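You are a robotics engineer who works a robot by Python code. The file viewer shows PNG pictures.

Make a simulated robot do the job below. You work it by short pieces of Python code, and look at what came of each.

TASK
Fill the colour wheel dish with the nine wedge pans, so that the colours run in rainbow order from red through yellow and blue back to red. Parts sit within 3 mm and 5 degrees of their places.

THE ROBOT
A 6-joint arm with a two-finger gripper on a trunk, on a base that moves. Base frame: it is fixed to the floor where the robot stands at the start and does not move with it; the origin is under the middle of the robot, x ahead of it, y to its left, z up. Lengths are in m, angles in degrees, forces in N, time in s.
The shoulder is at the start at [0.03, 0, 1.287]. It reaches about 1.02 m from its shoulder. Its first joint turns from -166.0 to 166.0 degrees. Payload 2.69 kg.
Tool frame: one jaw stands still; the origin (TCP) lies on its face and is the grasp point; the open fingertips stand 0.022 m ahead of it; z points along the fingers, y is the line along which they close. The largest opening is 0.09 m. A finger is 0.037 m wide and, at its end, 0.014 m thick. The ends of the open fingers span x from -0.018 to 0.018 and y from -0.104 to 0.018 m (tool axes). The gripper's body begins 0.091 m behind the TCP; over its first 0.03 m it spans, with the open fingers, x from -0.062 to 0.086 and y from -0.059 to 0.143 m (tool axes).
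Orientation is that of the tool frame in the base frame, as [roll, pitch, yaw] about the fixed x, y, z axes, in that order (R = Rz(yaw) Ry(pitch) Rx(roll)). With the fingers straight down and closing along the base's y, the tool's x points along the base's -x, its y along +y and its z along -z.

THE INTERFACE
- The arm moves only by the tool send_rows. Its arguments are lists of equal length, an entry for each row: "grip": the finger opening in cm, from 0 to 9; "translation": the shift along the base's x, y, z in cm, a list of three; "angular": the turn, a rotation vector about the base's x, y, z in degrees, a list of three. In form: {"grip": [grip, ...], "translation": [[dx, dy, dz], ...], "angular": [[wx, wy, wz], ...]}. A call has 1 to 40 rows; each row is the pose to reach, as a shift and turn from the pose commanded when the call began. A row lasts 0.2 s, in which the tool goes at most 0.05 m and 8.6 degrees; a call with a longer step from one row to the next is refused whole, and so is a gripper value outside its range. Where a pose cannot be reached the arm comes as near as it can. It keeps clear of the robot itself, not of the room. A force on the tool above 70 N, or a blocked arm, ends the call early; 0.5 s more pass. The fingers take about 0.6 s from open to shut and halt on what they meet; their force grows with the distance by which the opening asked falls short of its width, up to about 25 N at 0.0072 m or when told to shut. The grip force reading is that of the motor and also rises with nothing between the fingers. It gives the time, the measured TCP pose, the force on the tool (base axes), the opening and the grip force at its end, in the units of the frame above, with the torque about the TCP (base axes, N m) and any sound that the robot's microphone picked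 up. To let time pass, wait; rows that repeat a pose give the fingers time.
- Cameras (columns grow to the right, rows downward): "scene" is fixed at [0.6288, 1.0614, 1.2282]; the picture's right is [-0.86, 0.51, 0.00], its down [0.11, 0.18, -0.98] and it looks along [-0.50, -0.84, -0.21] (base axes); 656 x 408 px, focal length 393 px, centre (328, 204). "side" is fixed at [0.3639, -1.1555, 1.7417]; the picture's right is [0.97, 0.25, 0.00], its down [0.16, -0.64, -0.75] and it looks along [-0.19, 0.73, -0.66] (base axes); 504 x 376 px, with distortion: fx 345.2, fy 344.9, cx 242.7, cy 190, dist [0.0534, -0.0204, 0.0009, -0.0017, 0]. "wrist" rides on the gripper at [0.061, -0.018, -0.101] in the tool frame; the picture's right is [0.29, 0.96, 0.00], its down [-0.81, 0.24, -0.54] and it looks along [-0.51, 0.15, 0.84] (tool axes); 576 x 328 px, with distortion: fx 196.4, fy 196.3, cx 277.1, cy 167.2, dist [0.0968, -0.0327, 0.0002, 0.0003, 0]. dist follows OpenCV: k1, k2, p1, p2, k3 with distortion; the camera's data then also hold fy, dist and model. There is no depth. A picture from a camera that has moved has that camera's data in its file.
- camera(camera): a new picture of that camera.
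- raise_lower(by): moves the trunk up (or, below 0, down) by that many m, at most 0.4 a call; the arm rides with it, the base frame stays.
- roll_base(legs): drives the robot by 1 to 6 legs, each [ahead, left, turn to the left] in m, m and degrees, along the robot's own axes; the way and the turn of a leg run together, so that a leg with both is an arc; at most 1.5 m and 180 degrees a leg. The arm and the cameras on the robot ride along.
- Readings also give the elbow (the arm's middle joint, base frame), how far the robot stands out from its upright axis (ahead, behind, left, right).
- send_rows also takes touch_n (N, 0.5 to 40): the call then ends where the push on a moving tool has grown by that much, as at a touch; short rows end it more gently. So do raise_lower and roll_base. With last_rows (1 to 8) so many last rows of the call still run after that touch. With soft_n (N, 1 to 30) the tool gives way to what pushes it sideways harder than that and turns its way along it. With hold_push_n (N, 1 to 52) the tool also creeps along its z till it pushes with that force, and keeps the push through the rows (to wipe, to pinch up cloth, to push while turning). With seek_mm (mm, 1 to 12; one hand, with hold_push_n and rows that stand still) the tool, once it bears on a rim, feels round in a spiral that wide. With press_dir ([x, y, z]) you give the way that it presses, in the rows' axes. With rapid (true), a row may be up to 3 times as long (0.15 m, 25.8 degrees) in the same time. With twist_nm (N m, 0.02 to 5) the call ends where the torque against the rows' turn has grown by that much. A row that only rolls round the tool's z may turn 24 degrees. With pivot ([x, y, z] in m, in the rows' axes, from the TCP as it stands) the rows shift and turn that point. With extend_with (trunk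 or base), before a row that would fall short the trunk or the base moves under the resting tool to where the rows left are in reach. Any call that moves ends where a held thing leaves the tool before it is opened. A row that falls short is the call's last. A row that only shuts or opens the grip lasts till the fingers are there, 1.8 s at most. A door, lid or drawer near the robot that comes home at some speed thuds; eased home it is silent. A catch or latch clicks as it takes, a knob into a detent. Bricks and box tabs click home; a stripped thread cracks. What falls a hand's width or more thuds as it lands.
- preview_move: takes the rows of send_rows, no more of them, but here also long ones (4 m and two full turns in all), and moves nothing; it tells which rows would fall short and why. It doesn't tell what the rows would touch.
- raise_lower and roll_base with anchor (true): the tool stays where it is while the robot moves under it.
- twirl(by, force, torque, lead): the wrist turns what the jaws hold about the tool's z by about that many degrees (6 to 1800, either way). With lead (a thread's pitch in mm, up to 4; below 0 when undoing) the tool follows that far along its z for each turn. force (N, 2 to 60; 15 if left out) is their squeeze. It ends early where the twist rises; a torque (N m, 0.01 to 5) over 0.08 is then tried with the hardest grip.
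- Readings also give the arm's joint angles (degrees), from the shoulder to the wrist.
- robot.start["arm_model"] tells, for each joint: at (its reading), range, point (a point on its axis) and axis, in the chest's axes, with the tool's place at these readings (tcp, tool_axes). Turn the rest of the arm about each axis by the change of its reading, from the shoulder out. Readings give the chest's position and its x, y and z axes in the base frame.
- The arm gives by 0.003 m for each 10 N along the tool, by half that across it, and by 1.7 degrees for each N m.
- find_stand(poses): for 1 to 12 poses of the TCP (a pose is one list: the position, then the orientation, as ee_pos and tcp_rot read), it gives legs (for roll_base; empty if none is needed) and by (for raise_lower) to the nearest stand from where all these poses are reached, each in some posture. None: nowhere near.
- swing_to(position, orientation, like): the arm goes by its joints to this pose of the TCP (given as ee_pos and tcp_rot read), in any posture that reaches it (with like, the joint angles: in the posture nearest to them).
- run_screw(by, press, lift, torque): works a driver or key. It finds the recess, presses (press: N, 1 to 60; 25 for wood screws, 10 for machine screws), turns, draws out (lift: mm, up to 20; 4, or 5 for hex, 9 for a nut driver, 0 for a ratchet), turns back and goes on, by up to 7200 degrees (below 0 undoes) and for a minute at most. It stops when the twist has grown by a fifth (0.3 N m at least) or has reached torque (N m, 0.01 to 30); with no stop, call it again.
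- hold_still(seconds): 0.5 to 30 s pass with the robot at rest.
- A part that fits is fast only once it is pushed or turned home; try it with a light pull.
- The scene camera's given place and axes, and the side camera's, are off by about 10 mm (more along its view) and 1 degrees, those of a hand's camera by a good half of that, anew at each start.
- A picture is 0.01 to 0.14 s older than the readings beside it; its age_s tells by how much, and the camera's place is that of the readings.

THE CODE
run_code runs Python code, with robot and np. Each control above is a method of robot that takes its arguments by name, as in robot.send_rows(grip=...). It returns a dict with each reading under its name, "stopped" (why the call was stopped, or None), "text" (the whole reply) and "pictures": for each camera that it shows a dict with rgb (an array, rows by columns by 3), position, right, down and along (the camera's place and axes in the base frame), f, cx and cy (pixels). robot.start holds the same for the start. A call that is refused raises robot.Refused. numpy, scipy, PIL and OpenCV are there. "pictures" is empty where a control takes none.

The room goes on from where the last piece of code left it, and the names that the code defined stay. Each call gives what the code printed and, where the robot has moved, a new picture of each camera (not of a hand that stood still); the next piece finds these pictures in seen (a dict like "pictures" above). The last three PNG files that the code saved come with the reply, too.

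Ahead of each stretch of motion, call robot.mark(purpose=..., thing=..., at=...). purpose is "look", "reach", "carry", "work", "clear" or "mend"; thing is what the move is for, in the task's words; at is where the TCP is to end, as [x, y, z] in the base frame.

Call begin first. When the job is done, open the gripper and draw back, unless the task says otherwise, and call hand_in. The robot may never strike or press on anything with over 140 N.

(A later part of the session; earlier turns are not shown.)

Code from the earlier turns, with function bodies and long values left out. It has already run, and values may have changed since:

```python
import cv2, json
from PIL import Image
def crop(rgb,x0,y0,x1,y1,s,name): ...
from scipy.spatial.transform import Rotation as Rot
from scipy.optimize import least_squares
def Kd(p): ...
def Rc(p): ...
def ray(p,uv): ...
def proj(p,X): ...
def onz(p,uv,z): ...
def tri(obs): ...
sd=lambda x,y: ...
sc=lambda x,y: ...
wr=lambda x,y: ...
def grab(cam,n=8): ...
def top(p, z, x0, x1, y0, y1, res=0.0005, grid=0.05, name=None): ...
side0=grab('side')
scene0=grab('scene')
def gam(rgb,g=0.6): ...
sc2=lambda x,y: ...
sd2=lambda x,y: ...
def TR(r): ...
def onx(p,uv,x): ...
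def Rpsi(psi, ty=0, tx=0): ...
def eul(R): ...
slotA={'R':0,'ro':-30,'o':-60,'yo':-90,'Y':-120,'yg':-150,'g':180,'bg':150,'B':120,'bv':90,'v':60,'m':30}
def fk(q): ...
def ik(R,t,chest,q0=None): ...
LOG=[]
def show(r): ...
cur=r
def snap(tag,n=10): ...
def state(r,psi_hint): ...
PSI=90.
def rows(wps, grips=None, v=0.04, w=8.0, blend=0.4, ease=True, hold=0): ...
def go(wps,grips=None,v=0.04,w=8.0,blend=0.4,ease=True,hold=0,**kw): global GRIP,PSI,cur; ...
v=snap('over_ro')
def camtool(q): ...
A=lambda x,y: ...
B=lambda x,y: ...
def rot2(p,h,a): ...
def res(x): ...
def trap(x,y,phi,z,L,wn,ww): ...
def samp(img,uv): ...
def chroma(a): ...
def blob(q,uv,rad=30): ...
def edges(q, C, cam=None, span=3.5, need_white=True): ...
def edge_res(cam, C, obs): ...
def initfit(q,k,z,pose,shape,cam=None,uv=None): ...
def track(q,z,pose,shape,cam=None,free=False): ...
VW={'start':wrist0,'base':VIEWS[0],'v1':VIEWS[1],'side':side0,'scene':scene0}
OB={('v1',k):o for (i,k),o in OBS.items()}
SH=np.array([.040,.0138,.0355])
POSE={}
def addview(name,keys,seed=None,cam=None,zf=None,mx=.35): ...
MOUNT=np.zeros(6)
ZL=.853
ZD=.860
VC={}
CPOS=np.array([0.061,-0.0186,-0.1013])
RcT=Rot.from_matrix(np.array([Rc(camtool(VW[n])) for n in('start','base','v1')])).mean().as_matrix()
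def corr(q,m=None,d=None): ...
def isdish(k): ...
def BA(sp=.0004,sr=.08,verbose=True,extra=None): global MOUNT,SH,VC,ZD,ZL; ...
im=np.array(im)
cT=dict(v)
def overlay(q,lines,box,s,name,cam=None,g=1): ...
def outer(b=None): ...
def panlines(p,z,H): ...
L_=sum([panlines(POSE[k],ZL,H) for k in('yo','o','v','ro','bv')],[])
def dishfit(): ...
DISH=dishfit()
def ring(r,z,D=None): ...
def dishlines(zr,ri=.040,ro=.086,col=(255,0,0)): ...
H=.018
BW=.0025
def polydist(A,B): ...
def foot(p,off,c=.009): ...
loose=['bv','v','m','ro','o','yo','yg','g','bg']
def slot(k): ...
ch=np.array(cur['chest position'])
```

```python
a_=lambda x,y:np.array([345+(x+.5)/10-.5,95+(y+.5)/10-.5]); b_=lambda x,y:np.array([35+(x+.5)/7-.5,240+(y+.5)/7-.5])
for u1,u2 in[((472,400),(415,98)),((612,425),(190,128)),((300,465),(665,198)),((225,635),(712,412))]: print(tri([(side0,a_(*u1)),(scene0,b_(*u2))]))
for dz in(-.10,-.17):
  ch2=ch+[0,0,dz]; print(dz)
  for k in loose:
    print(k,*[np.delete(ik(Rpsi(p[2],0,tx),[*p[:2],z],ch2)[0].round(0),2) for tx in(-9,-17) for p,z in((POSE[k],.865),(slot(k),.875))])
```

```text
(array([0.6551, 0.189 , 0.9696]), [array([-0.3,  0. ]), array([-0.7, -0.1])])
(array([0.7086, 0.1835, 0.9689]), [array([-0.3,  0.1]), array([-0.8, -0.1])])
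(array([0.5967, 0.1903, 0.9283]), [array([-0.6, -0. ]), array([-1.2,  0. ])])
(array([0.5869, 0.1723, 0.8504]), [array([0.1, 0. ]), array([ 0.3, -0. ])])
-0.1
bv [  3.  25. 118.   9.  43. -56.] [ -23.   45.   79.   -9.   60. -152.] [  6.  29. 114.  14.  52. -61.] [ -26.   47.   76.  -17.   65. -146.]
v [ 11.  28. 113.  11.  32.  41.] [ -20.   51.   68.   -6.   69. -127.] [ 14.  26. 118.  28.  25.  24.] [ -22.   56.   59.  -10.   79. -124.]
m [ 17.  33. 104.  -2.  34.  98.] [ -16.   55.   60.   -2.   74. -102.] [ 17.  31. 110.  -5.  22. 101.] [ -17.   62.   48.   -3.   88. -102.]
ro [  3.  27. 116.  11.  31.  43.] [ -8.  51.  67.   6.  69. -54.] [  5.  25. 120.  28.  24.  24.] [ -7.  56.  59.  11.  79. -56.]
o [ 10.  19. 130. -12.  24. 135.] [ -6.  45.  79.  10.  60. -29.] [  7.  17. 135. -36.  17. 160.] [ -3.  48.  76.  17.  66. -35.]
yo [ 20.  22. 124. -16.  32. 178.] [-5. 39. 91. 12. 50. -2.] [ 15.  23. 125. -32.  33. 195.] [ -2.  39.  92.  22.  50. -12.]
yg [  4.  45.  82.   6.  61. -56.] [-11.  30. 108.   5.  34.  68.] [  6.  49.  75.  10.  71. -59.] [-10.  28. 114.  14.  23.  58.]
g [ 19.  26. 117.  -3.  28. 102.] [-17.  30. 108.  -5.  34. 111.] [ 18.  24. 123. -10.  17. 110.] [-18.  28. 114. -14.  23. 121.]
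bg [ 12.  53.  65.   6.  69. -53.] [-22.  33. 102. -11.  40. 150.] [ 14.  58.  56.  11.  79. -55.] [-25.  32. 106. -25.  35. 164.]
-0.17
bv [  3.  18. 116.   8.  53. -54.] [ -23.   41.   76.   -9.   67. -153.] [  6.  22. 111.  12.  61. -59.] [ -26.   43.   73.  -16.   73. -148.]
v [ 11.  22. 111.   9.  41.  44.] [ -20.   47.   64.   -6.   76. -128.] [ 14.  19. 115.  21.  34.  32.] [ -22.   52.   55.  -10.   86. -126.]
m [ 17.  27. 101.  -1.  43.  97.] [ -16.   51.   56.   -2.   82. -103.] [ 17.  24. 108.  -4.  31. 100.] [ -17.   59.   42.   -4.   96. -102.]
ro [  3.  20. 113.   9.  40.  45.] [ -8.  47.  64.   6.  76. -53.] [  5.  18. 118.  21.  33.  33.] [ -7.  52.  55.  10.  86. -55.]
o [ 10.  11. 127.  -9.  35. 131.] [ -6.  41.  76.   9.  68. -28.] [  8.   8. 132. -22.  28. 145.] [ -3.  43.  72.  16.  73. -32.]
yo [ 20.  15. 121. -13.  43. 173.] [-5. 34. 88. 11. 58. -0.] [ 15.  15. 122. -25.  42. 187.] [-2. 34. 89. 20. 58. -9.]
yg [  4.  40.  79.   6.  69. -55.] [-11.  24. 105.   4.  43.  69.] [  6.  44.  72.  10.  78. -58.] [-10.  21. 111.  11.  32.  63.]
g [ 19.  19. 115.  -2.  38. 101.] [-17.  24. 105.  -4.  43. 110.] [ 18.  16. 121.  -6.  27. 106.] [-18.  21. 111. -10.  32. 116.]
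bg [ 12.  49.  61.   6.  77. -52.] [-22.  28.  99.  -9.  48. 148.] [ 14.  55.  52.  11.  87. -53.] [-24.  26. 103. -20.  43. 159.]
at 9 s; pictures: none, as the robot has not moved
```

```python
def grasp_pose(p,off,df,tx,clear=.0015,z=None,psi=None):
    z=ZL if z is None else z
    a=np.radians(p[2]); u=np.array([np.cos(a),np.sin(a),0]); n=np.array([-u[1],u[0],0])
    Pc=np.r_[p[:2],z]+u*(outer()[0]/2+clear)+n*off; psi=p[2] if psi is None else psi
    return np.r_[Pc-Rpsi(psi,0,tx)@[0,0,.022-df],psi,0,tx]
def up(p,h): q=np.array(p,float); q[2]+=h; return q
def view(name,keys,quiet=False):
    q=snap(name); q['name']=name; VW[name]=q; cam=corr(q); got=[]
    for k in keys:
        z=ZD if isdish(k) else ZL
        c=(np.r_[POSE[k][:2],z]-cam['position'])@Rc(cam)
        if c[2]<.03 or np.hypot(c[0],c[1])/c[2]>1.6: continue
        uv=proj(cam,np.r_[POSE[k][:2],z])[0]
        if not(6<uv[0]<570 and 6<uv[1]<322): continue
        if np.linalg.norm(chroma(samp(q['f32'],uv[None])[0]))<25: continue
        try: p,ob,rm=track(q,z,POSE[k],SH,cam=cam)
        except Exception as e: print(k,e); continue
        ne=len({o[0] for o in ob}); d=p[:3]-POSE[k]
        ok=rm<.3 and ne>=3 and len(ob)>=10
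        if not quiet: print('  ',k,'d mm/deg',(d*[1e3,1e3,1]).round(2),len(ob),ne,round(rm,2),'' if ok else 'skip')
        if ok: OB[(name,k)]=ob; got.append(k)
    return q
gp=grasp_pose(POSE['bv'],.0035,.0105,-10); print(gp)
robot.mark(purpose='reach',thing='blue-violet wedge pan',at=[float(x) for x in gp[:3]])
r=go([up(gp,.04+.12)],[5.6])
q=view('v2',loose+list('RYB'))
crop(q['rgb'],0,0,576,328,2,'a.png')
```

```text
[  0.4477  -0.1963   0.8657 135.7793   0.     -10.    ]
{'stopped': None, 't': 12.2, 'ee_pos': [0.4468, -0.1969, 1.0275], 'tcp_rot': [169.9, 0.1, -134.0], 'wrist_force': [-0.6, -0.1, -0.1], 'ft_torque': [0.01, 0.0, 0.0], 'opening': 0.0564, 'grip_force': 0.0, 'joint angles': [2.0, 16.6, 0.0, 119.2, 8.7, 51.7, -53.7]}
   ["joints allow a turn about the tool's z of: [220.0, -120.0]"]
   state [  0.4468  -0.1969   1.0275 136.0178  -0.1016 -10.1   ] rows 13
   bv d mm/deg [-2.    3.75  0.41] 39 4 0.18 
   v d mm/deg [0.48 0.27 0.79] 14 2 0.24 skip
   ro d mm/deg [ 0.37  0.26 -0.23] 9 1 0.03 skip
   R d mm/deg [-4.82  2.22 -0.11] 22 4 0.14 
   Y d mm/deg [-3.26  2.98  0.26] 27 4 0.14 
   B d mm/deg [-3.77  1.83  0.41] 20 4 0.15
at 12 s; pictures: scene, wrist, side, a.png
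```

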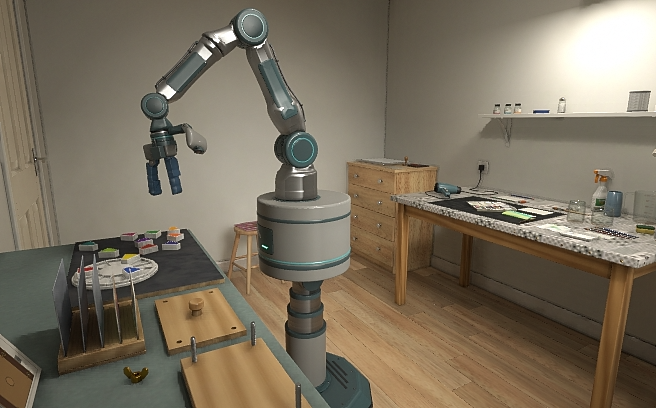

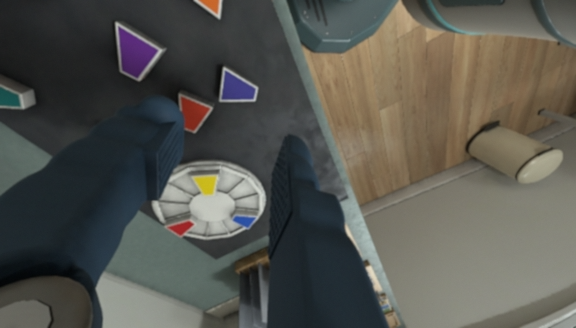

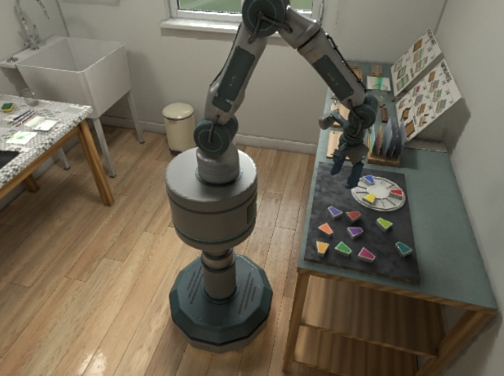

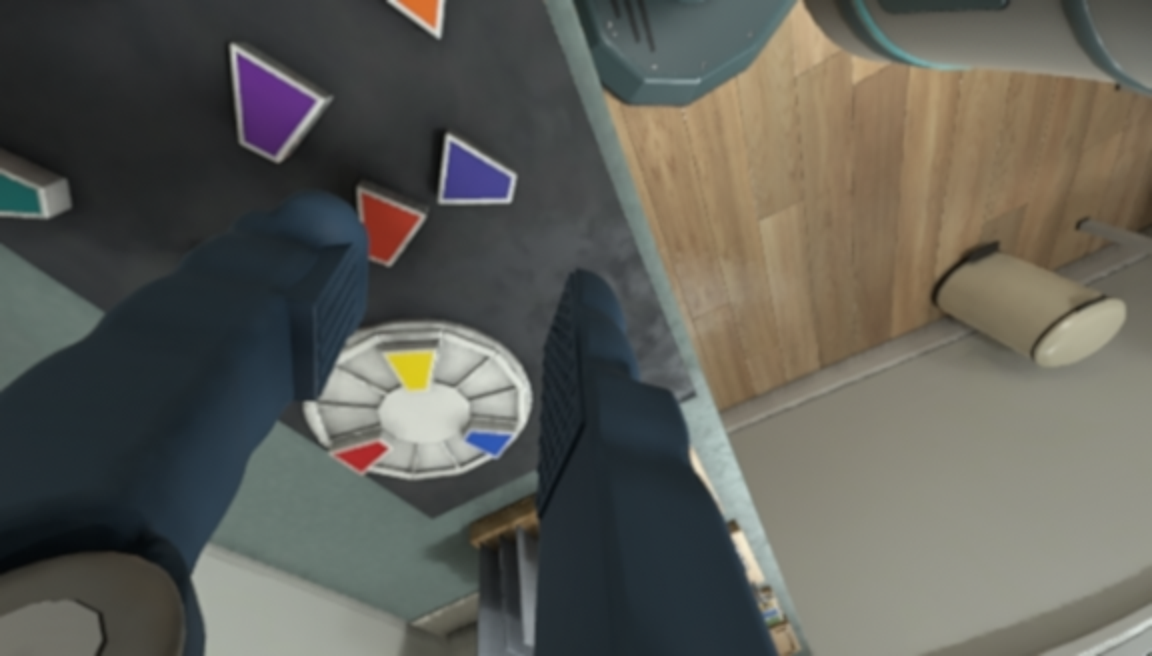

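```python
def retrack(name,keys,quiet=False):
    q=VW[name]; cam=corr(q)
    for k in keys:
        z=ZD if isdish(k) else ZL
        c=(np.r_[POSE[k][:2],z]-cam['position'])@Rc(cam)
        if c[2]<.03 or np.hypot(c[0],c[1])/c[2]>1.6: continue
        uv=proj(cam,np.r_[POSE[k][:2],z])[0]
        if not(6<uv[0]<570 and 6<uv[1]<322): continue
        if np.linalg.norm(chroma(samp(q['f32'],uv[None])[0]))<25: continue
        try: p,ob,rm=track(q,z,POSE[k],SH,cam=cam)
        except Exception as e: continue
        ne=len({o[0] for o in ob}); d=p[:3]-POSE[k]; ok=rm<.3 and ne>=3 and len(ob)>=10
        if not quiet: print('  ',name,k,'d mm/deg',(d*[1e3,1e3,1]).round(2),len(ob),ne,round(rm,2),'' if ok else 'skip')
        if ok: OB[(name,k)]=ob
BA(verbose=False); retrack('v2',loose+list('RYB')); BA()
r=robot.raise_lower(by=-0.12); cur=r; show(r)
q=view('v3',loose+list('RYB')); BA(verbose=False); retrack('v3',loose+list('RYB')); BA()
crop(q['rgb'],0,0,576,328,2,'a.png')
```

```text
v2 bv d mm/deg [-0.02 -0.    0.22] 39 4 0.12 
   v2 v d mm/deg [0.27 0.25 0.74] 42 4 0.08 
   v2 ro d mm/deg [-0.04  0.39  0.4 ] 27 3 0.15 
   v2 R d mm/deg [-0.07 -0.01 -0.06] 22 4 0.08 
   v2 Y d mm/deg [ 0.03 -0.04  0.11] 27 4 0.1 
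   v2 B d mm/deg [-0.07  0.08  0.8 ] 21 4 0.11 
mount mm [ 2.7347  0.1276 -0.4465] +- [0.7199 0.6541 3.9571] deg [-0.0315 -0.4849 -0.0739] +- [0.0861 0.0838 0.1429]
ZL,ZD 0.8534161062060032 0.862422613961656 [0.0041 0.0041] SH [0.0397 0.0137 0.0352] rms 0.13026658625309936
   B [  0.5914   0.0008 -60.3062]
   R [  0.6854  -0.0543 179.8488]
   Y [ 0.5906 -0.1083 59.7333]
   bg [  0.6876  -0.3254 127.8754]
   bv [  0.4626  -0.207  136.0138]
   g [  0.504  -0.376 -28.216]
   m [  0.5766  -0.384  -23.8473]
   o [  0.4427  -0.3043 -44.4307]
   ro [ 0.5348 -0.2087 35.6144]
   v [ 0.5407 -0.2868 28.8693]
   yo [  0.433   -0.39   -93.6826]
   base [ 0.25 -0.04 -0.23] [-0.25  0.03 -0.02]
   start [0.11 1.08 0.17] [-0.16  0.14 -0.01]
   v1 [-0.14 -0.01 -0.81] [0.13 0.03 0.07]
   v2 [ 0.07 -0.05  0.96] [ 0.07 -0.08 -0.08]
{'stopped': None, 't': 14.2, 'ee_pos': [0.4471, -0.1973, 0.9084], 'tcp_rot': [170.1, 0.1, -134.2], 'wrist_force': [-0.5, -0.4, 0.1], 'ft_torque': [-0.02, 0.0, -0.01], 'opening': 0.0564, 'grip_force': 0.1, 'joint angles': [2.0, 16.8, 0.0, 119.2, 8.7, 51.6, -53.6]}
   bv d mm/deg [-0.67  0.38 -0.26] 40 4 0.11 
   v d mm/deg [-0.92  0.35 -0.03] 48 4 0.09 
   R d mm/deg [-0.93 -0.62 -0.81] 29 4 0.09 
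   Y d mm/deg [-0.58 -0.16  0.01] 35 4 0.1 
   B d mm/deg [ 0.05  0.4  -1.08] 22 4 0.1 
   v3 bv d mm/deg [-0.02 -0.02 -0.06] 40 4 0.11 
   v3 v d mm/deg [-0.01  0.02  0.03] 48 4 0.09 
   v3 R d mm/deg [-0.15 -0.1  -0.43] 29 4 0.09 
   v3 Y d mm/deg [-0.03 -0.07  0.13] 35 4 0.1 
   v3 B d mm/deg [ 0.2   0.3  -0.77] 22 4 0.09 
mount mm [ 2.8281  0.02   -0.3377] +- [0.6292 0.5756 3.9478] deg [-0.0299 -0.4422 -0.1796] +- [0.0687 0.0712 0.138 ]
ZL,ZD 0.8533209561319476 0.8621013096325074 [0.004 0.004] SH [0.0398 0.0137 0.0352] rms 0.13454548226202623
   B [  0.5909   0.0016 -60.341 ]
   R [  0.6848  -0.0537 179.7303]
   Y [ 0.5901 -0.1079 59.8217]
   bg [  0.6868  -0.3246 127.7921]
   bv [  0.462   -0.2067 136.0227]
   g [  0.5035  -0.3756 -28.1047]
   m [  0.5761  -0.3835 -23.7927]
   o [  0.4422  -0.304  -44.3267]
   ro [ 0.5342 -0.2084 35.6565]
   v [ 0.5402 -0.2863 28.9896]
   yo [  0.4326  -0.3898 -93.5928]
   base [ 0.36 -0.04 -0.28] [-0.24 -0.02 -0.05]
   start [0.12 0.94 0.22] [-0.12  0.13 -0.04]
   v1 [-0.14  0.   -0.55] [0.19 0.11 0.02]
   v2 [-0.12  0.01  0.86] [ 0.16 -0.04 -0.13]
   v3 [ 0.16 -0.06 -0.08] [ 0.   -0.07  0.08]
at 14 s; pictures: scene, wrist, side, a.png
```

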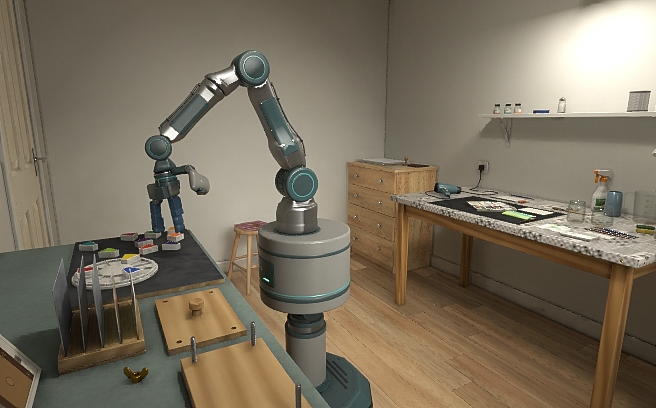

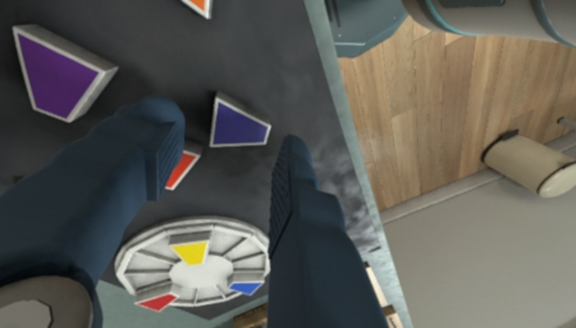

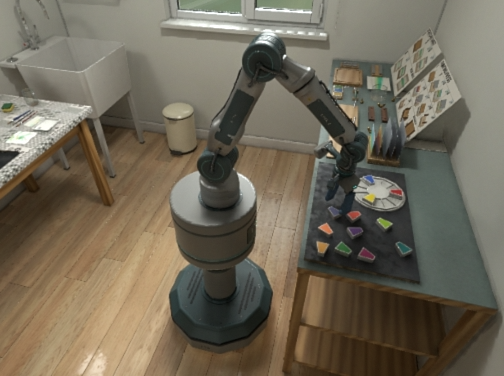

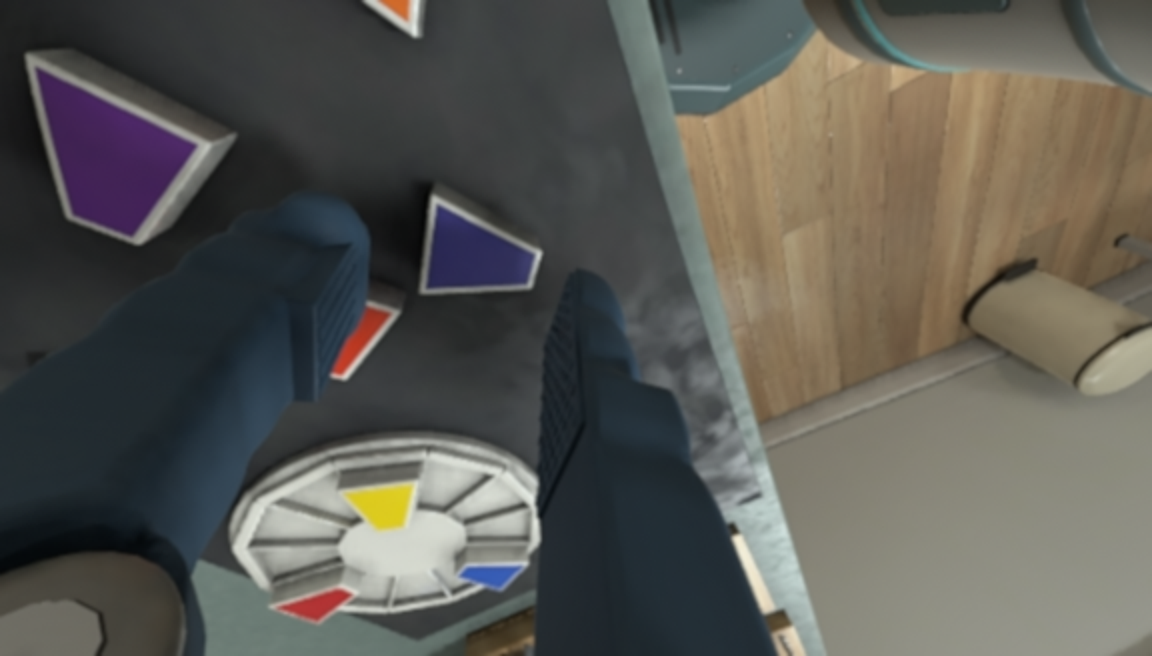

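```python
ct=[camtool(VW[n]) for n in VW if n not in('side','scene')]
for c in ct: print(c['position'],np.degrees(Rot.from_matrix(Rc(c)@RcT.T).as_rotvec()).round(2))
print(LOG[-1]['pictures'].keys())
CPOS=np.mean([c['position'] for c in ct],0)
def toolcam(m=None):
    m=MOUNT if m is None else m
    c=dict(VW['v3']); c['position']=CPOS+m[:3]; c['right'],c['down'],c['along']=(Rot.from_rotvec(m[3:]).as_matrix()@RcT).T; return c
q=dict(VW['v3']); q['rgb']=((VW['v3']['f32']+VW['v2']['f32'])/2).astype(np.uint8)
ims=[]
for dz in(-.004,0,.004):
    m=MOUNT.copy(); m[2]=dz; w_=.014
    ims.append(overlay(q,[([[w_,0,.022],[-w_,0,.022],[-w_,0,-.05+dz],[w_,0,-.05+dz]],(255,0,0),True)],(258,125,308,270),7,None,cam=toolcam(m),g=.5))
Image.fromarray(np.hstack(ims)).save('a.png')
```

```text
[ 0.061  -0.0191 -0.1009] [-0.02 -0.06  0.07]
[ 0.0619 -0.0191 -0.1021] [0.03 0.02 0.08]
[ 0.0607 -0.0187 -0.1017] [-0.01  0.03 -0.15]
[ 0.0617 -0.0169 -0.1003] [0.04 0.05 0.1 ]
[ 0.0613 -0.0166 -0.1004] [-0.17  0.03 -0.11]
dict_keys([])
at 14 s; pictures: a.png
```

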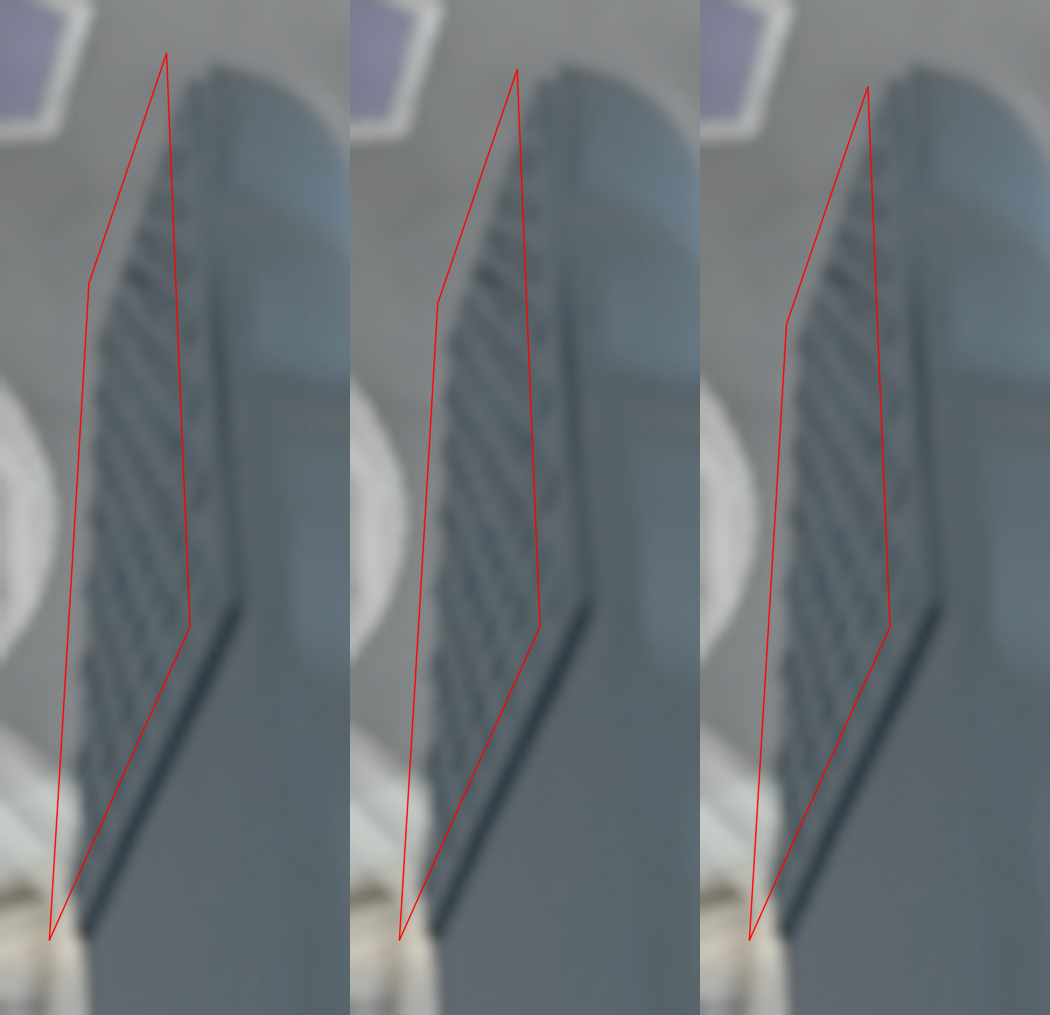

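```python
CPOS=np.array([0.0612,-0.018,-0.101])
def est_from(q):
    c=corr(q); R=Rc(c)@(Rot.from_rotvec(MOUNT[3:]).as_matrix()@RcT).T
    return R,c['position']-R@(CPOS+MOUNT[:3])
def setcur(q):
    # take the hand's pose from the (corrected) camera pose
    global cur
    R,t=est_from(q); cur=dict(cur); cur.setdefault('raw',(cur['ee_pos'],cur['tcp_rot']))
    print('   est-ee mm',((t-cur['raw'][0])*1e3).round(2)); cur['ee_pos']=list(t); cur['tcp_rot']=eul(R)
setcur(VW['v3'])
gp=grasp_pose(POSE['bv'],.0035,.011,-4,clear=.0022); print(gp, state(cur,PSI))
pre=grasp_pose(POSE['bv'],.0035,-.008,-4,clear=.0022); pre[:2]=gp[:2]
r=go([pre,gp],v=.012,w=3,touch_n=4)
if not r['stopped']:
    q=view('v4',['bv','v','R','Y','B'])
    crop(q['rgb'],0,0,576,328,2,'a.png')
    r=go([up(state(cur,PSI),-.012)],v=.0008,ease=False,touch_n=2.5)
    q=view('v5',['bv','v','R','Y','B'])
    crop(gam(q['rgb'],.7),130,70,350,230,5,'b.png')
```

```text
est-ee mm [-1.35  1.16 -0.34]
[  0.4424  -0.1927   0.8643 136.0227   0.      -4.    ] [  0.4458  -0.1961   0.9081 136.0228  -0.1495 -10.0234]
{'stopped': None, 't': 16.6, 'ee_pos': [0.4431, -0.1929, 0.8632], 'tcp_rot': [175.9, 0.0, -134.1], 'wrist_force': [0.2, -0.1, -0.7], 'ft_torque': [0.02, 0.01, 0.0], 'opening': 0.0564, 'grip_force': 0.0, 'joint angles': [-0.7, 18.8, 0.0, 124.7, 4.7, 39.4, -48.8]}
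   ["joints allow a turn about the tool's z of: [220.0, -120.0]"]
   state [  0.4431  -0.1929   0.8632 135.9     -0.      -4.1   ] rows 6
   v d mm/deg [0.02 0.01 0.57] 12 2 0.12 skip
   Y d mm/deg [ 1.08 -0.95  0.11] 36 4 0.17 
{'stopped': "stopped in row 16: the force on the tool changed by as much as was asked; the commanded pose now lies on the row's line, as far along as the tool got", 't': 20.2, 'ee_pos': [0.4439, -0.1937, 0.8543], 'tcp_rot': [175.8, 0.0, -134.0], 'wrist_force': [0.0, 0.8, 2.1], 'ft_torque': [0.01, 0.02, -0.05], 'opening': 0.0564, 'grip_force': 0.0, 'joint angles': [-0.6, 19.9, 0.0, 125.0, 4.8, 38.0, -49.1]}
   ["joints allow a turn about the tool's z of: [220.0, -120.0]", "stopped in row 16: the force on the tool changed by as much as was asked; the commanded pose now lies on the row's line, as far along as the tool got"]
   state [  0.4439  -0.1937   0.8543 136.      -0.      -4.2   ] rows 16
   Y d mm/deg [ 3.19  1.52 -0.12] 38 4 0.26
at 20 s; pictures: scene, wrist, side, a.png, b.png
```

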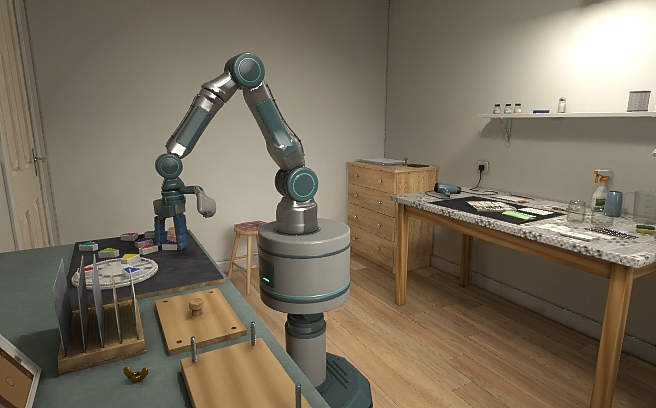

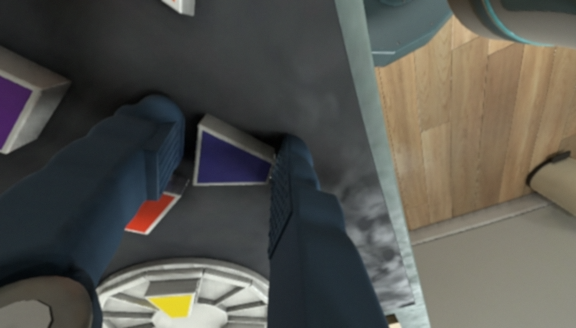

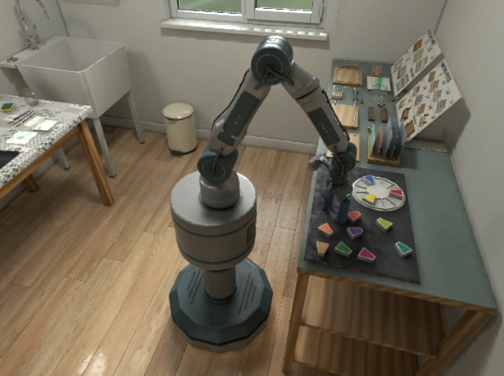

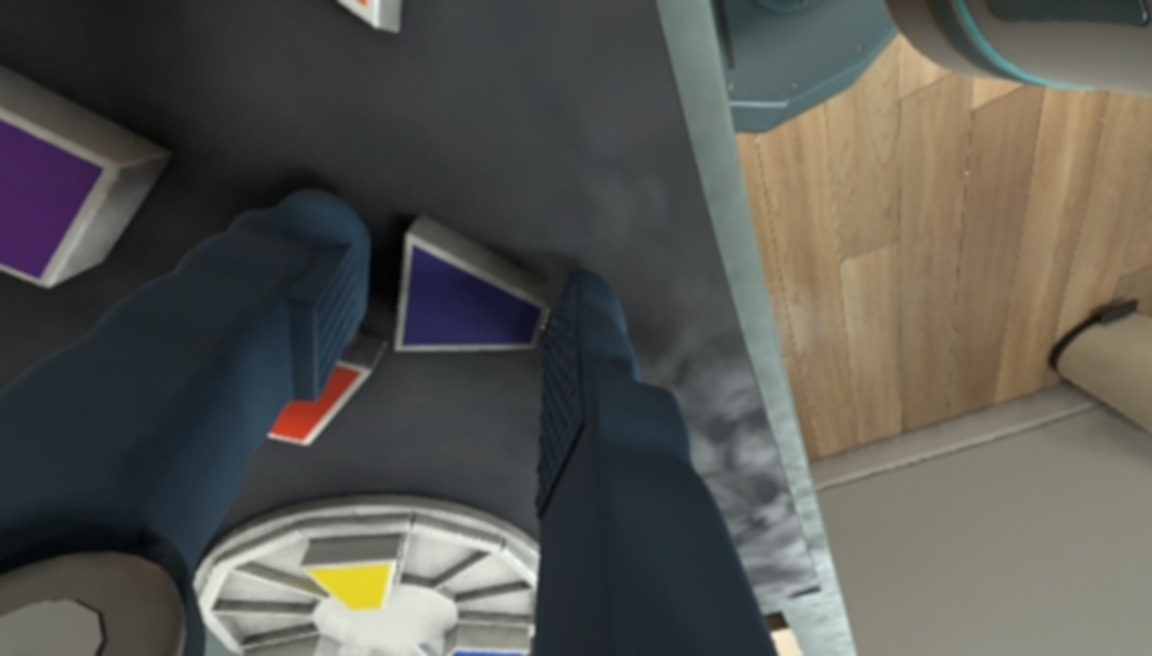

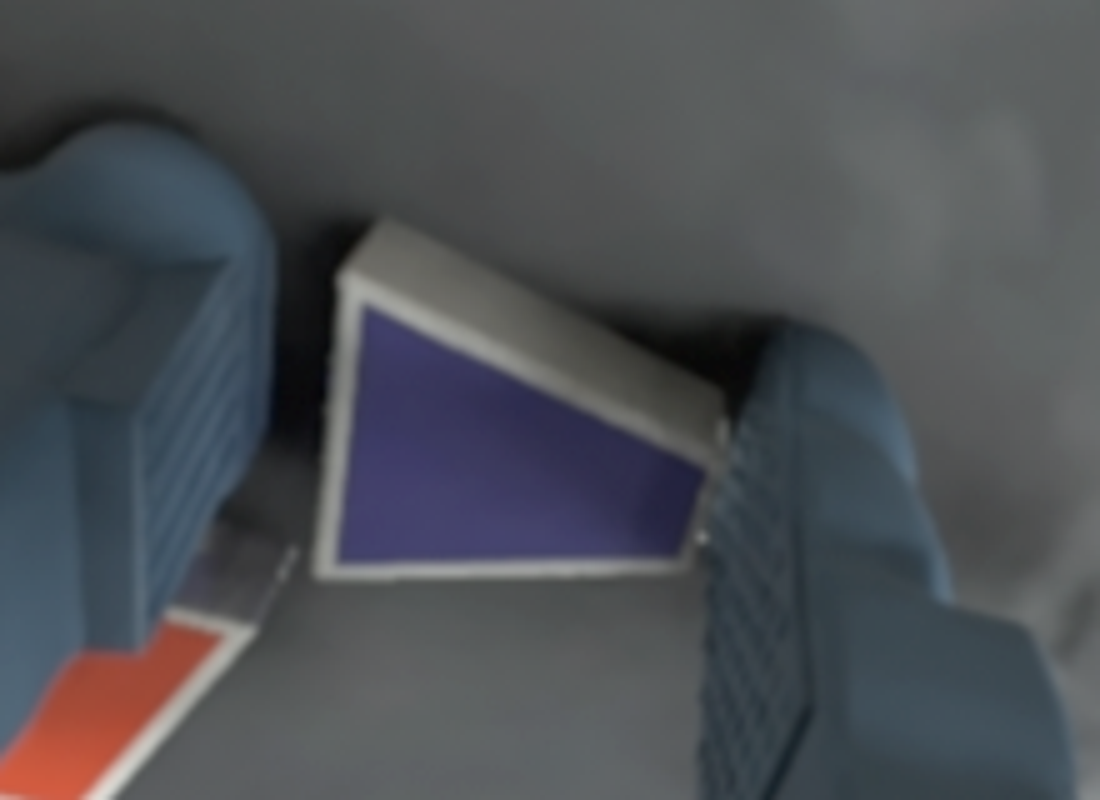

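```python
def retrack(name,keys,quiet=False,minch=12):
    q=VW[name]; cam=corr(q)
    for k in keys:
        z=ZD if isdish(k) else ZL
        c=(np.r_[POSE[k][:2],z]-cam['position'])@Rc(cam)
        if c[2]<.03 or np.hypot(c[0],c[1])/c[2]>1.6: continue
        uv=proj(cam,np.r_[POSE[k][:2],z])[0]
        if not(6<uv[0]<570 and 6<uv[1]<322): continue
        if np.linalg.norm(chroma(samp(q['f32'],uv[None])[0]))<minch: continue
        try: p,ob,rm=track(q,z,POSE[k],SH,cam=cam)
        except Exception as e: continue
        ne=len({o[0] for o in ob}); d=p[:3]-POSE[k]; ok=rm<.4 and ne>=3 and len(ob)>=10
        if not quiet: print('  ',name,k,'d mm/deg',(d*[1e3,1e3,1]).round(2),len(ob),ne,round(rm,2),'' if ok else 'skip')
        if ok: OB[(name,k)]=ob
def edges(q,C,cam=None,span=3.5,need_white=True):
    cam=cam or q; img=q['f32']; H_,W=img.shape[:2]; P=proj(cam,C); ctr=P.mean(0)
    ins=samp(img,np.array([ctr+(p-ctr)*.3 for p in P]+[ctr])); col=np.median(ins,0); c=chroma(col); out=[]
    for e in range(4):
        a,b=C[e],C[(e+1)%4]; ln=np.linalg.norm(P[e]-P[(e+1)%4]); m=min(.35,2.5/max(ln,1e-3)+.05)
        for t in np.linspace(m,1-m,max(2,min(12,int(ln/2.5)))):
            p,p2=proj(cam,[a+(b-a)*t,a+(b-a)*(t+.01)]); d=(p2-p)/np.linalg.norm(p2-p); n=np.array([-d[1],d[0]])
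            if n@(p-ctr)<0: n=-n
            if not(5<p[0]<W-6 and 5<p[1]<H_-6): continue
            s=np.arange(-span,span+2.01,.25); rgb=samp(img,p+s[:,None]*n); al=chroma(rgb)@c/(c@c)
            top_=al[:4].mean()
            if top_<.6 or top_>1.4: continue
            al=al/top_; k=np.where((al[:-1]>=.5)&(al[1:]<.5))[0]
            if len(k)<1: continue
            k=k[0]; s0=s[k]+.25*(al[k]-.5)/(al[k]-al[k+1])
            if abs(s0)>span-.5: continue
            o=samp(img,p+(s0+np.array([1.,1.5,2.]))[:,None]*n); i_=rgb[:4].mean(0)
            if need_white and (o.min(1).max()<max(i_.min()+30,70)): continue
            out.append((e,p+s0*n))
    return out
for n in('v4','v5'): retrack(n,['bv','v','ro','Y'])
BA(sp=.0007,verbose=False)
for n in('v3','v4','v5'): retrack(n,['bv','v','ro','Y'])
BA(sp=.0007)
for n in('v4','v5'):
    R,t=est_from(VW[n]); print(n,t,VW[n]['t'],'tip',t+R@[0,0,.022], camtool(VW[n])['position'])
overlay(VW['v5'],panlines(POSE['bv'],ZL,.018),(180,100,300,200),9,'a.png',g=.7)
overlay(VW['v4'],panlines(POSE['v'],ZL,.018),(0,30,100,155),8,'b.png',g=.7);
```

```text
v4 bv d mm/deg [ 0.78 -1.19 -0.09] 33 3 0.13 
   v4 v d mm/deg [0.02 0.01 0.57] 12 2 0.12 skip
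   v4 ro d mm/deg [0. 0. 0.] 0 0 9 skip
   v4 Y d mm/deg [ 1.08 -0.95  0.11] 36 4 0.17 
   v5 bv d mm/deg [ 1.45  0.11 -0.2 ] 35 3 0.14 
   v5 ro d mm/deg [0. 0. 0.] 0 0 9 skip
   v5 Y d mm/deg [ 3.19  1.52 -0.12] 38 4 0.26 
   v3 bv d mm/deg [-0.04 -0.04 -0.  ] 41 4 0.12 
   v3 v d mm/deg [-0.01  0.03  0.04] 48 4 0.08 
   v3 ro d mm/deg [0. 0. 0.] 0 0 9 skip
   v3 Y d mm/deg [0.03 0.   0.1 ] 35 4 0.1 
   v4 bv d mm/deg [ 0.01  0.01 -0.01] 33 3 0.09 
   v4 ro d mm/deg [0. 0. 0.] 0 0 9 skip
   v4 Y d mm/deg [-0.05 -0.05  0.09] 36 4 0.14 
   v5 bv d mm/deg [ 0.01  0.01 -0.05] 34 3 0.08 
   v5 ro d mm/deg [0. 0. 0.] 0 0 9 skip
   v5 Y d mm/deg [-0.04 -0.08 -0.04] 38 4 0.16 
mount mm [ 2.1502  0.3604 -2.07  ] +- [0.6976 0.6783 3.6329] deg [ 0.0119 -0.4175 -0.1691] +- [0.059  0.0615 0.1789]
ZL,ZD 0.8559694093135746 0.8644329076969668 [0.0037 0.0037] SH [0.0397 0.0137 0.0351] rms 0.1348843863867451
   B [  0.5911   0.0006 -60.3473]
   R [  0.6848  -0.0545 179.7097]
   Y [ 0.5904 -0.1085 59.8433]
   bg [  0.6867  -0.3247 127.751 ]
   bv [  0.4625  -0.207  135.956 ]
   g [  0.5039  -0.3756 -28.1132]
   m [  0.5763  -0.3835 -23.8189]
   o [  0.4428  -0.3041 -44.3604]
   ro [ 0.5345 -0.2087 35.6309]
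   v [ 0.5405 -0.2864 28.9801]
   yo [  0.4331  -0.3897 -93.6208]
   base [ 0.96  0.41 -0.07] [-0.18 -0.04 -0.04]
   start [0.41 1.54 0.58] [-0.16  0.11 -0.08]
   v1 [-0.31 -0.03 -0.41] [0.14 0.07 0.  ]
   v2 [ 0.02 -0.11  1.11] [ 0.11 -0.02 -0.16]
   v3 [ 0.35 -0.49  0.42] [-0.02 -0.04  0.06]
   v4 [-0.14  0.7  -0.14] [ 0.03 -0.02 -0.  ]
   v5 [-0.17 -0.23 -0.89] [-0.02  0.    0.06]
v4 [ 0.4427 -0.1931  0.8637] [ 0.4431 -0.1929  0.8632] tip [ 0.4416 -0.192   0.8417] [ 0.0621 -0.0185 -0.1016]
v5 [ 0.4427 -0.1934  0.8534] [ 0.4439 -0.1937  0.8543] tip [ 0.4415 -0.1923  0.8315] [ 0.0617 -0.0169 -0.1009]
at 20 s; pictures: a.png, b.png
```

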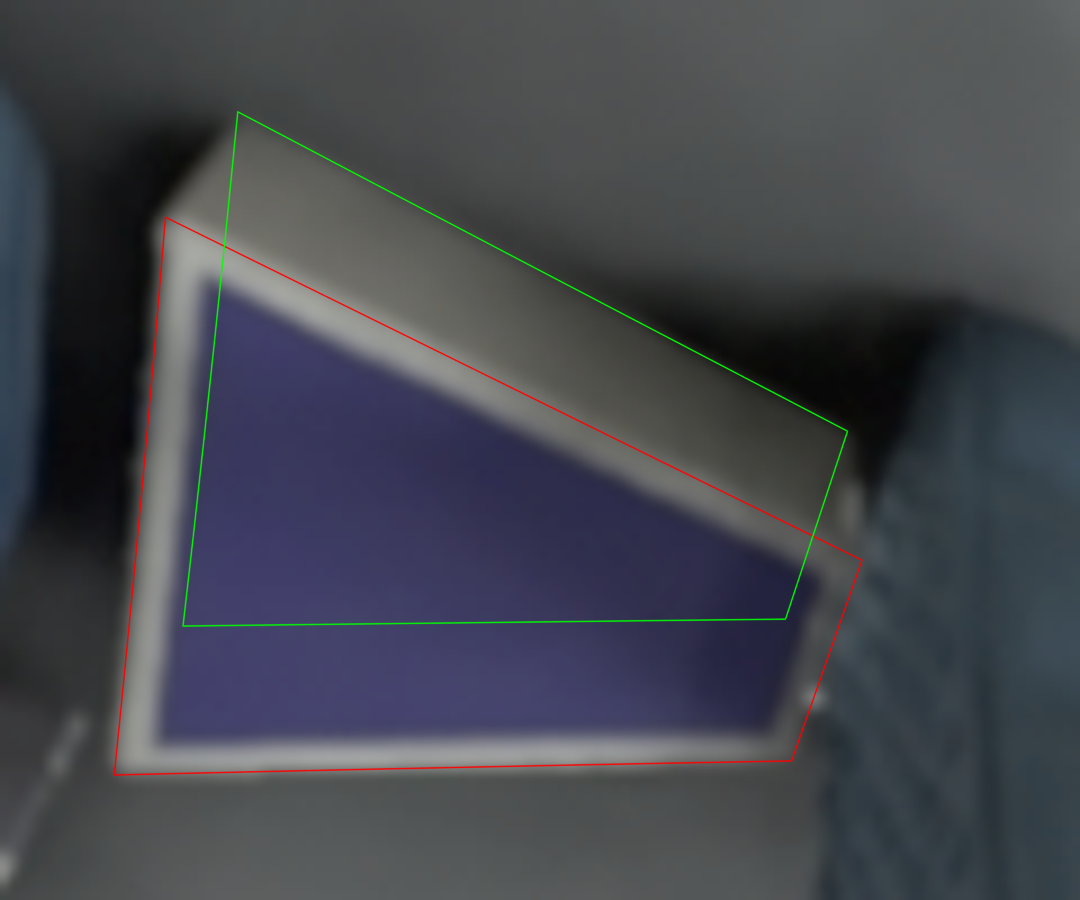

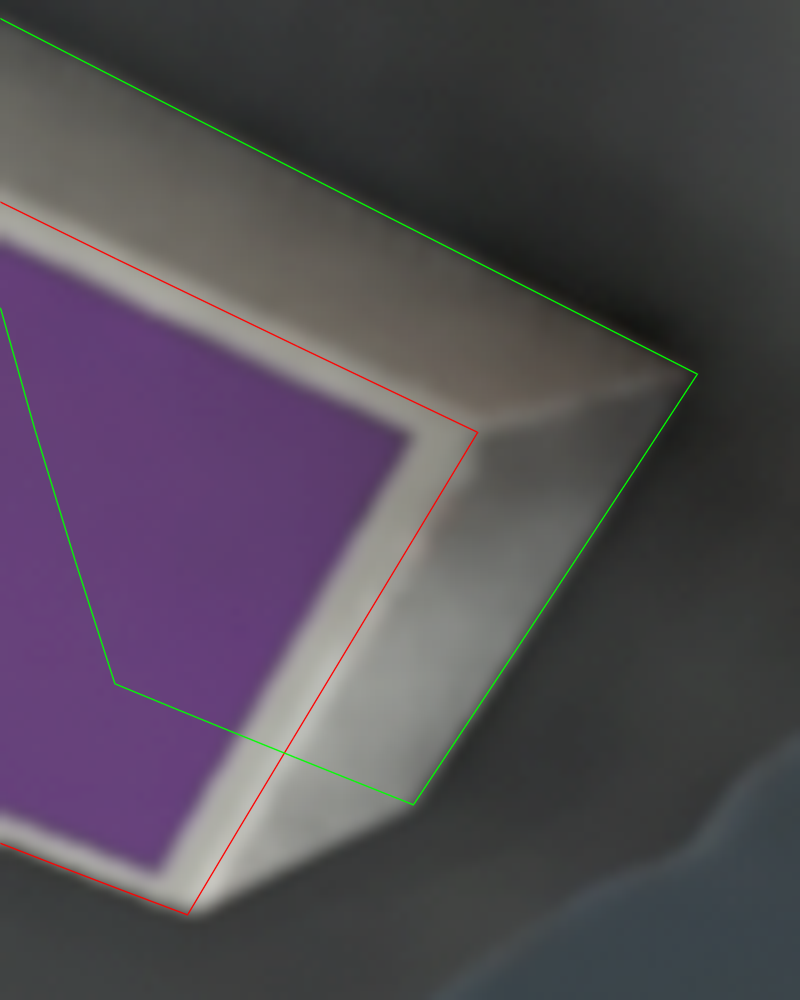

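```python
def est_from(q,m=None,d=None):
    m=MOUNT if m is None else m
    c=corr(q,m,d); R=Rc(c)@(Rot.from_rotvec(m[3:]).as_matrix()@RcT).T
    return R,c['position']-R@(CPOS+m[:3])
def BA(sp=.0006,sr=.09,verbose=True):
    global MOUNT,ZL,ZD,SH,VC
    from scipy.sparse import lil_matrix
    ks=sorted({k for n,k in OB}); ns=sorted({n for n,k in OB})
    x0=np.r_[MOUNT,ZL,ZD,SH,np.concatenate([POSE[k] for k in ks]),np.concatenate([VC.get(n,np.zeros(6)) for n in ns])]
    sc_=np.r_[[.001]*3,[.003]*3,.001,.001,[.001]*3,np.tile([.001,.001,1],len(ks)),np.tile([.001]*3+[.003]*3,len(ns))]
    def un(x): return x[:6],x[6],x[7],x[8:11],dict(zip(ks,x[11:11+3*len(ks)].reshape(-1,3))),dict(zip(ns,x[11+3*len(ks):].reshape(-1,6)))
    pre={}
    for (n,k),ob in OB.items():
        K,d=Kd(VW[n]); u=cv2.undistortPointsIter(np.array([o[1] for o in ob]).reshape(-1,1,2),K,d,None,None,(3,50,1e-9)).reshape(-1,2)
        pre[(n,k)]=(np.array([o[0] for o in ob]),np.c_[u,np.ones(len(u))])
    def f(x):
        m,zl,zd,sh,po,vc=un(x); out=[]; cams={}
        for n in ns: c=corr(VW[n],m,vc[n]); cams[n]=(c['position'],np.array([c['right'],c['down'],c['along']]).T)
        for (n,k),(e,u) in pre.items():
            D=(trap(*po[k],zd if isdish(k) else zl,*sh)-cams[n][0])@cams[n][1]; N=np.cross(D,np.roll(D,-1,0)); N/=np.linalg.norm(N[:,:2],axis=1,keepdims=True)
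            out.append((N[e]*u).sum(1)*196.4/.3)
        out+=[m[:3]/.004,m[3:]/np.radians(.6)]
        for n in ns:
            s_=3 if n=='start' else (2 if n=='base' else 1)
            out+=[vc[n][:3]/sp/s_,vc[n][3:]/np.radians(sr)/s_]
        R,t=est_from(VW['v5'],m,vc['v5']); out.append([((t+R@[0,0,.022])[2]-(zl-H-.0001))/.0001])
        return np.concatenate(out)
    s=least_squares(f,x0,x_scale=sc_,loss='soft_l1',f_scale=2,max_nfev=15)
    MOUNT,ZL,ZD,SH,po,vc=un(s.x); POSE.update(po); VC.update(vc)
    sd_=np.sqrt(np.diag(np.linalg.inv(s.jac.T@s.jac)))
    print('mount mm',(MOUNT[:3]*1e3).round(2),'+-',(sd_[:3]*1e3).round(2),'deg',np.degrees(MOUNT[3:]).round(2),'ZL,ZD',round(ZL,4),round(ZD,4),'SH',SH*1e3)
    if verbose:
        for k in ks: print('  ',k,POSE[k])
        for n in ns: print('  ',n,(VC[n][:3]*1e3).round(2),np.degrees(VC[n][3:]).round(2))
BA(); DISH=dishfit()
w_=.014
overlay(VW['v3'],[([[w_,0,.022],[-w_,0,.022],[-w_,0,-.046],[w_,0,-.046]],(255,0,0),True)],(258,125,308,270),7,'b.png',cam=toolcam(),g=.5)
setcur(VW['v5'])
gp=grasp_pose(POSE['bv'],.0035,.011,-10,clear=.0008); print(gp)
r=go([gp],[5.2],v=.005,w=3)
r=go([state(cur,PSI)],[3.9],ease=False,hold=2)
q=snap('g1'); q['name']='g1'; VW['g1']=q
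crop(gam(q['rgb'],.7),130,70,350,230,5,'a.png')
```

```text
mount mm [2.74 0.   4.  ] +- [0.57 0.58 0.42] deg [ 0.01 -0.41 -0.17] ZL,ZD 0.8497 0.8582 SH [39.692  13.7762 35.2047]
   B [  0.5905   0.0006 -60.3011]
   R [  0.6843  -0.0546 179.7311]
   Y [ 0.5898 -0.1085 59.9024]
   bg [  0.6863  -0.325  127.8258]
   bv [  0.4619  -0.2071 135.9665]
   g [  0.5032  -0.3759 -27.9943]
   m [  0.5757  -0.3838 -23.7596]
   o [  0.4421  -0.3043 -44.3616]
   ro [ 0.5339 -0.2088 35.6482]
   v [ 0.5399 -0.2866 28.9812]
   yo [  0.4325  -0.39   -93.5974]
   base [ 0.62  0.22 -0.16] [-0.16 -0.06 -0.05]
   start [ 0.2   0.91 -0.12] [-0.11  0.05 -0.02]
   v1 [-0.24 -0.02 -0.36] [0.11 0.07 0.  ]
   v2 [ 0.16 -0.19  1.02] [ 0.09 -0.06 -0.16]
   v3 [ 0.59 -0.71  0.31] [-0.01 -0.06  0.05]
   v4 [-0.3   0.88 -0.06] [0.04 0.01 0.01]
   v5 [-0.36 -0.05 -0.73] [-0.03  0.04  0.07]
dish [ 0.6216 -0.0542 -0.3402  0.0629] [ 0.11  0.01  0.02 -0.05  0.1   0.07 -0.07 -0.1   0.01]
   est-ee mm [-1.5   0.43 -0.72]
[  0.4442  -0.1949   0.8606 135.9665   0.     -10.    ]
{'stopped': None, 't': 21.2, 'ee_pos': [0.4456, -0.1963, 0.8616], 'tcp_rot': [170.0, -0.3, -134.0], 'wrist_force': [-0.2, -0.2, -0.1], 'ft_torque': [0.0, 0.0, -0.02], 'opening': 0.0517, 'grip_force': 0.0, 'joint angles': [1.7, 21.5, 0.0, 121.3, 9.1, 45.0, -54.3]}
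   ["joints allow a turn about the tool's z of: [220.0, -110.0]"]
   state [  0.4456  -0.1963   0.8616 135.9471   0.3046  -9.9999] rows 4
{'stopped': None, 't': 22.6, 'ee_pos': [0.446, -0.1952, 0.8602], 'tcp_rot': [170.0, -0.1, -134.1], 'wrist_force': [-0.5, 0.4, 0.8], 'ft_torque': [0.05, 0.05, 0.01], 'opening': 0.0439, 'grip_force': 19.5, 'joint angles': [1.7, 21.5, 0.0, 121.5, 9.4, 44.7, -54.6]}
   ['mean force: [0.14, 0.08, 0.1]', "joints allow a turn about the tool's z of: [220.0, -110.0]"]
   state [  0.446   -0.1952   0.8602 135.8824   0.1015 -10.    ] rows 3
at 23 s; pictures: scene, wrist, side, b.png, a.png
```

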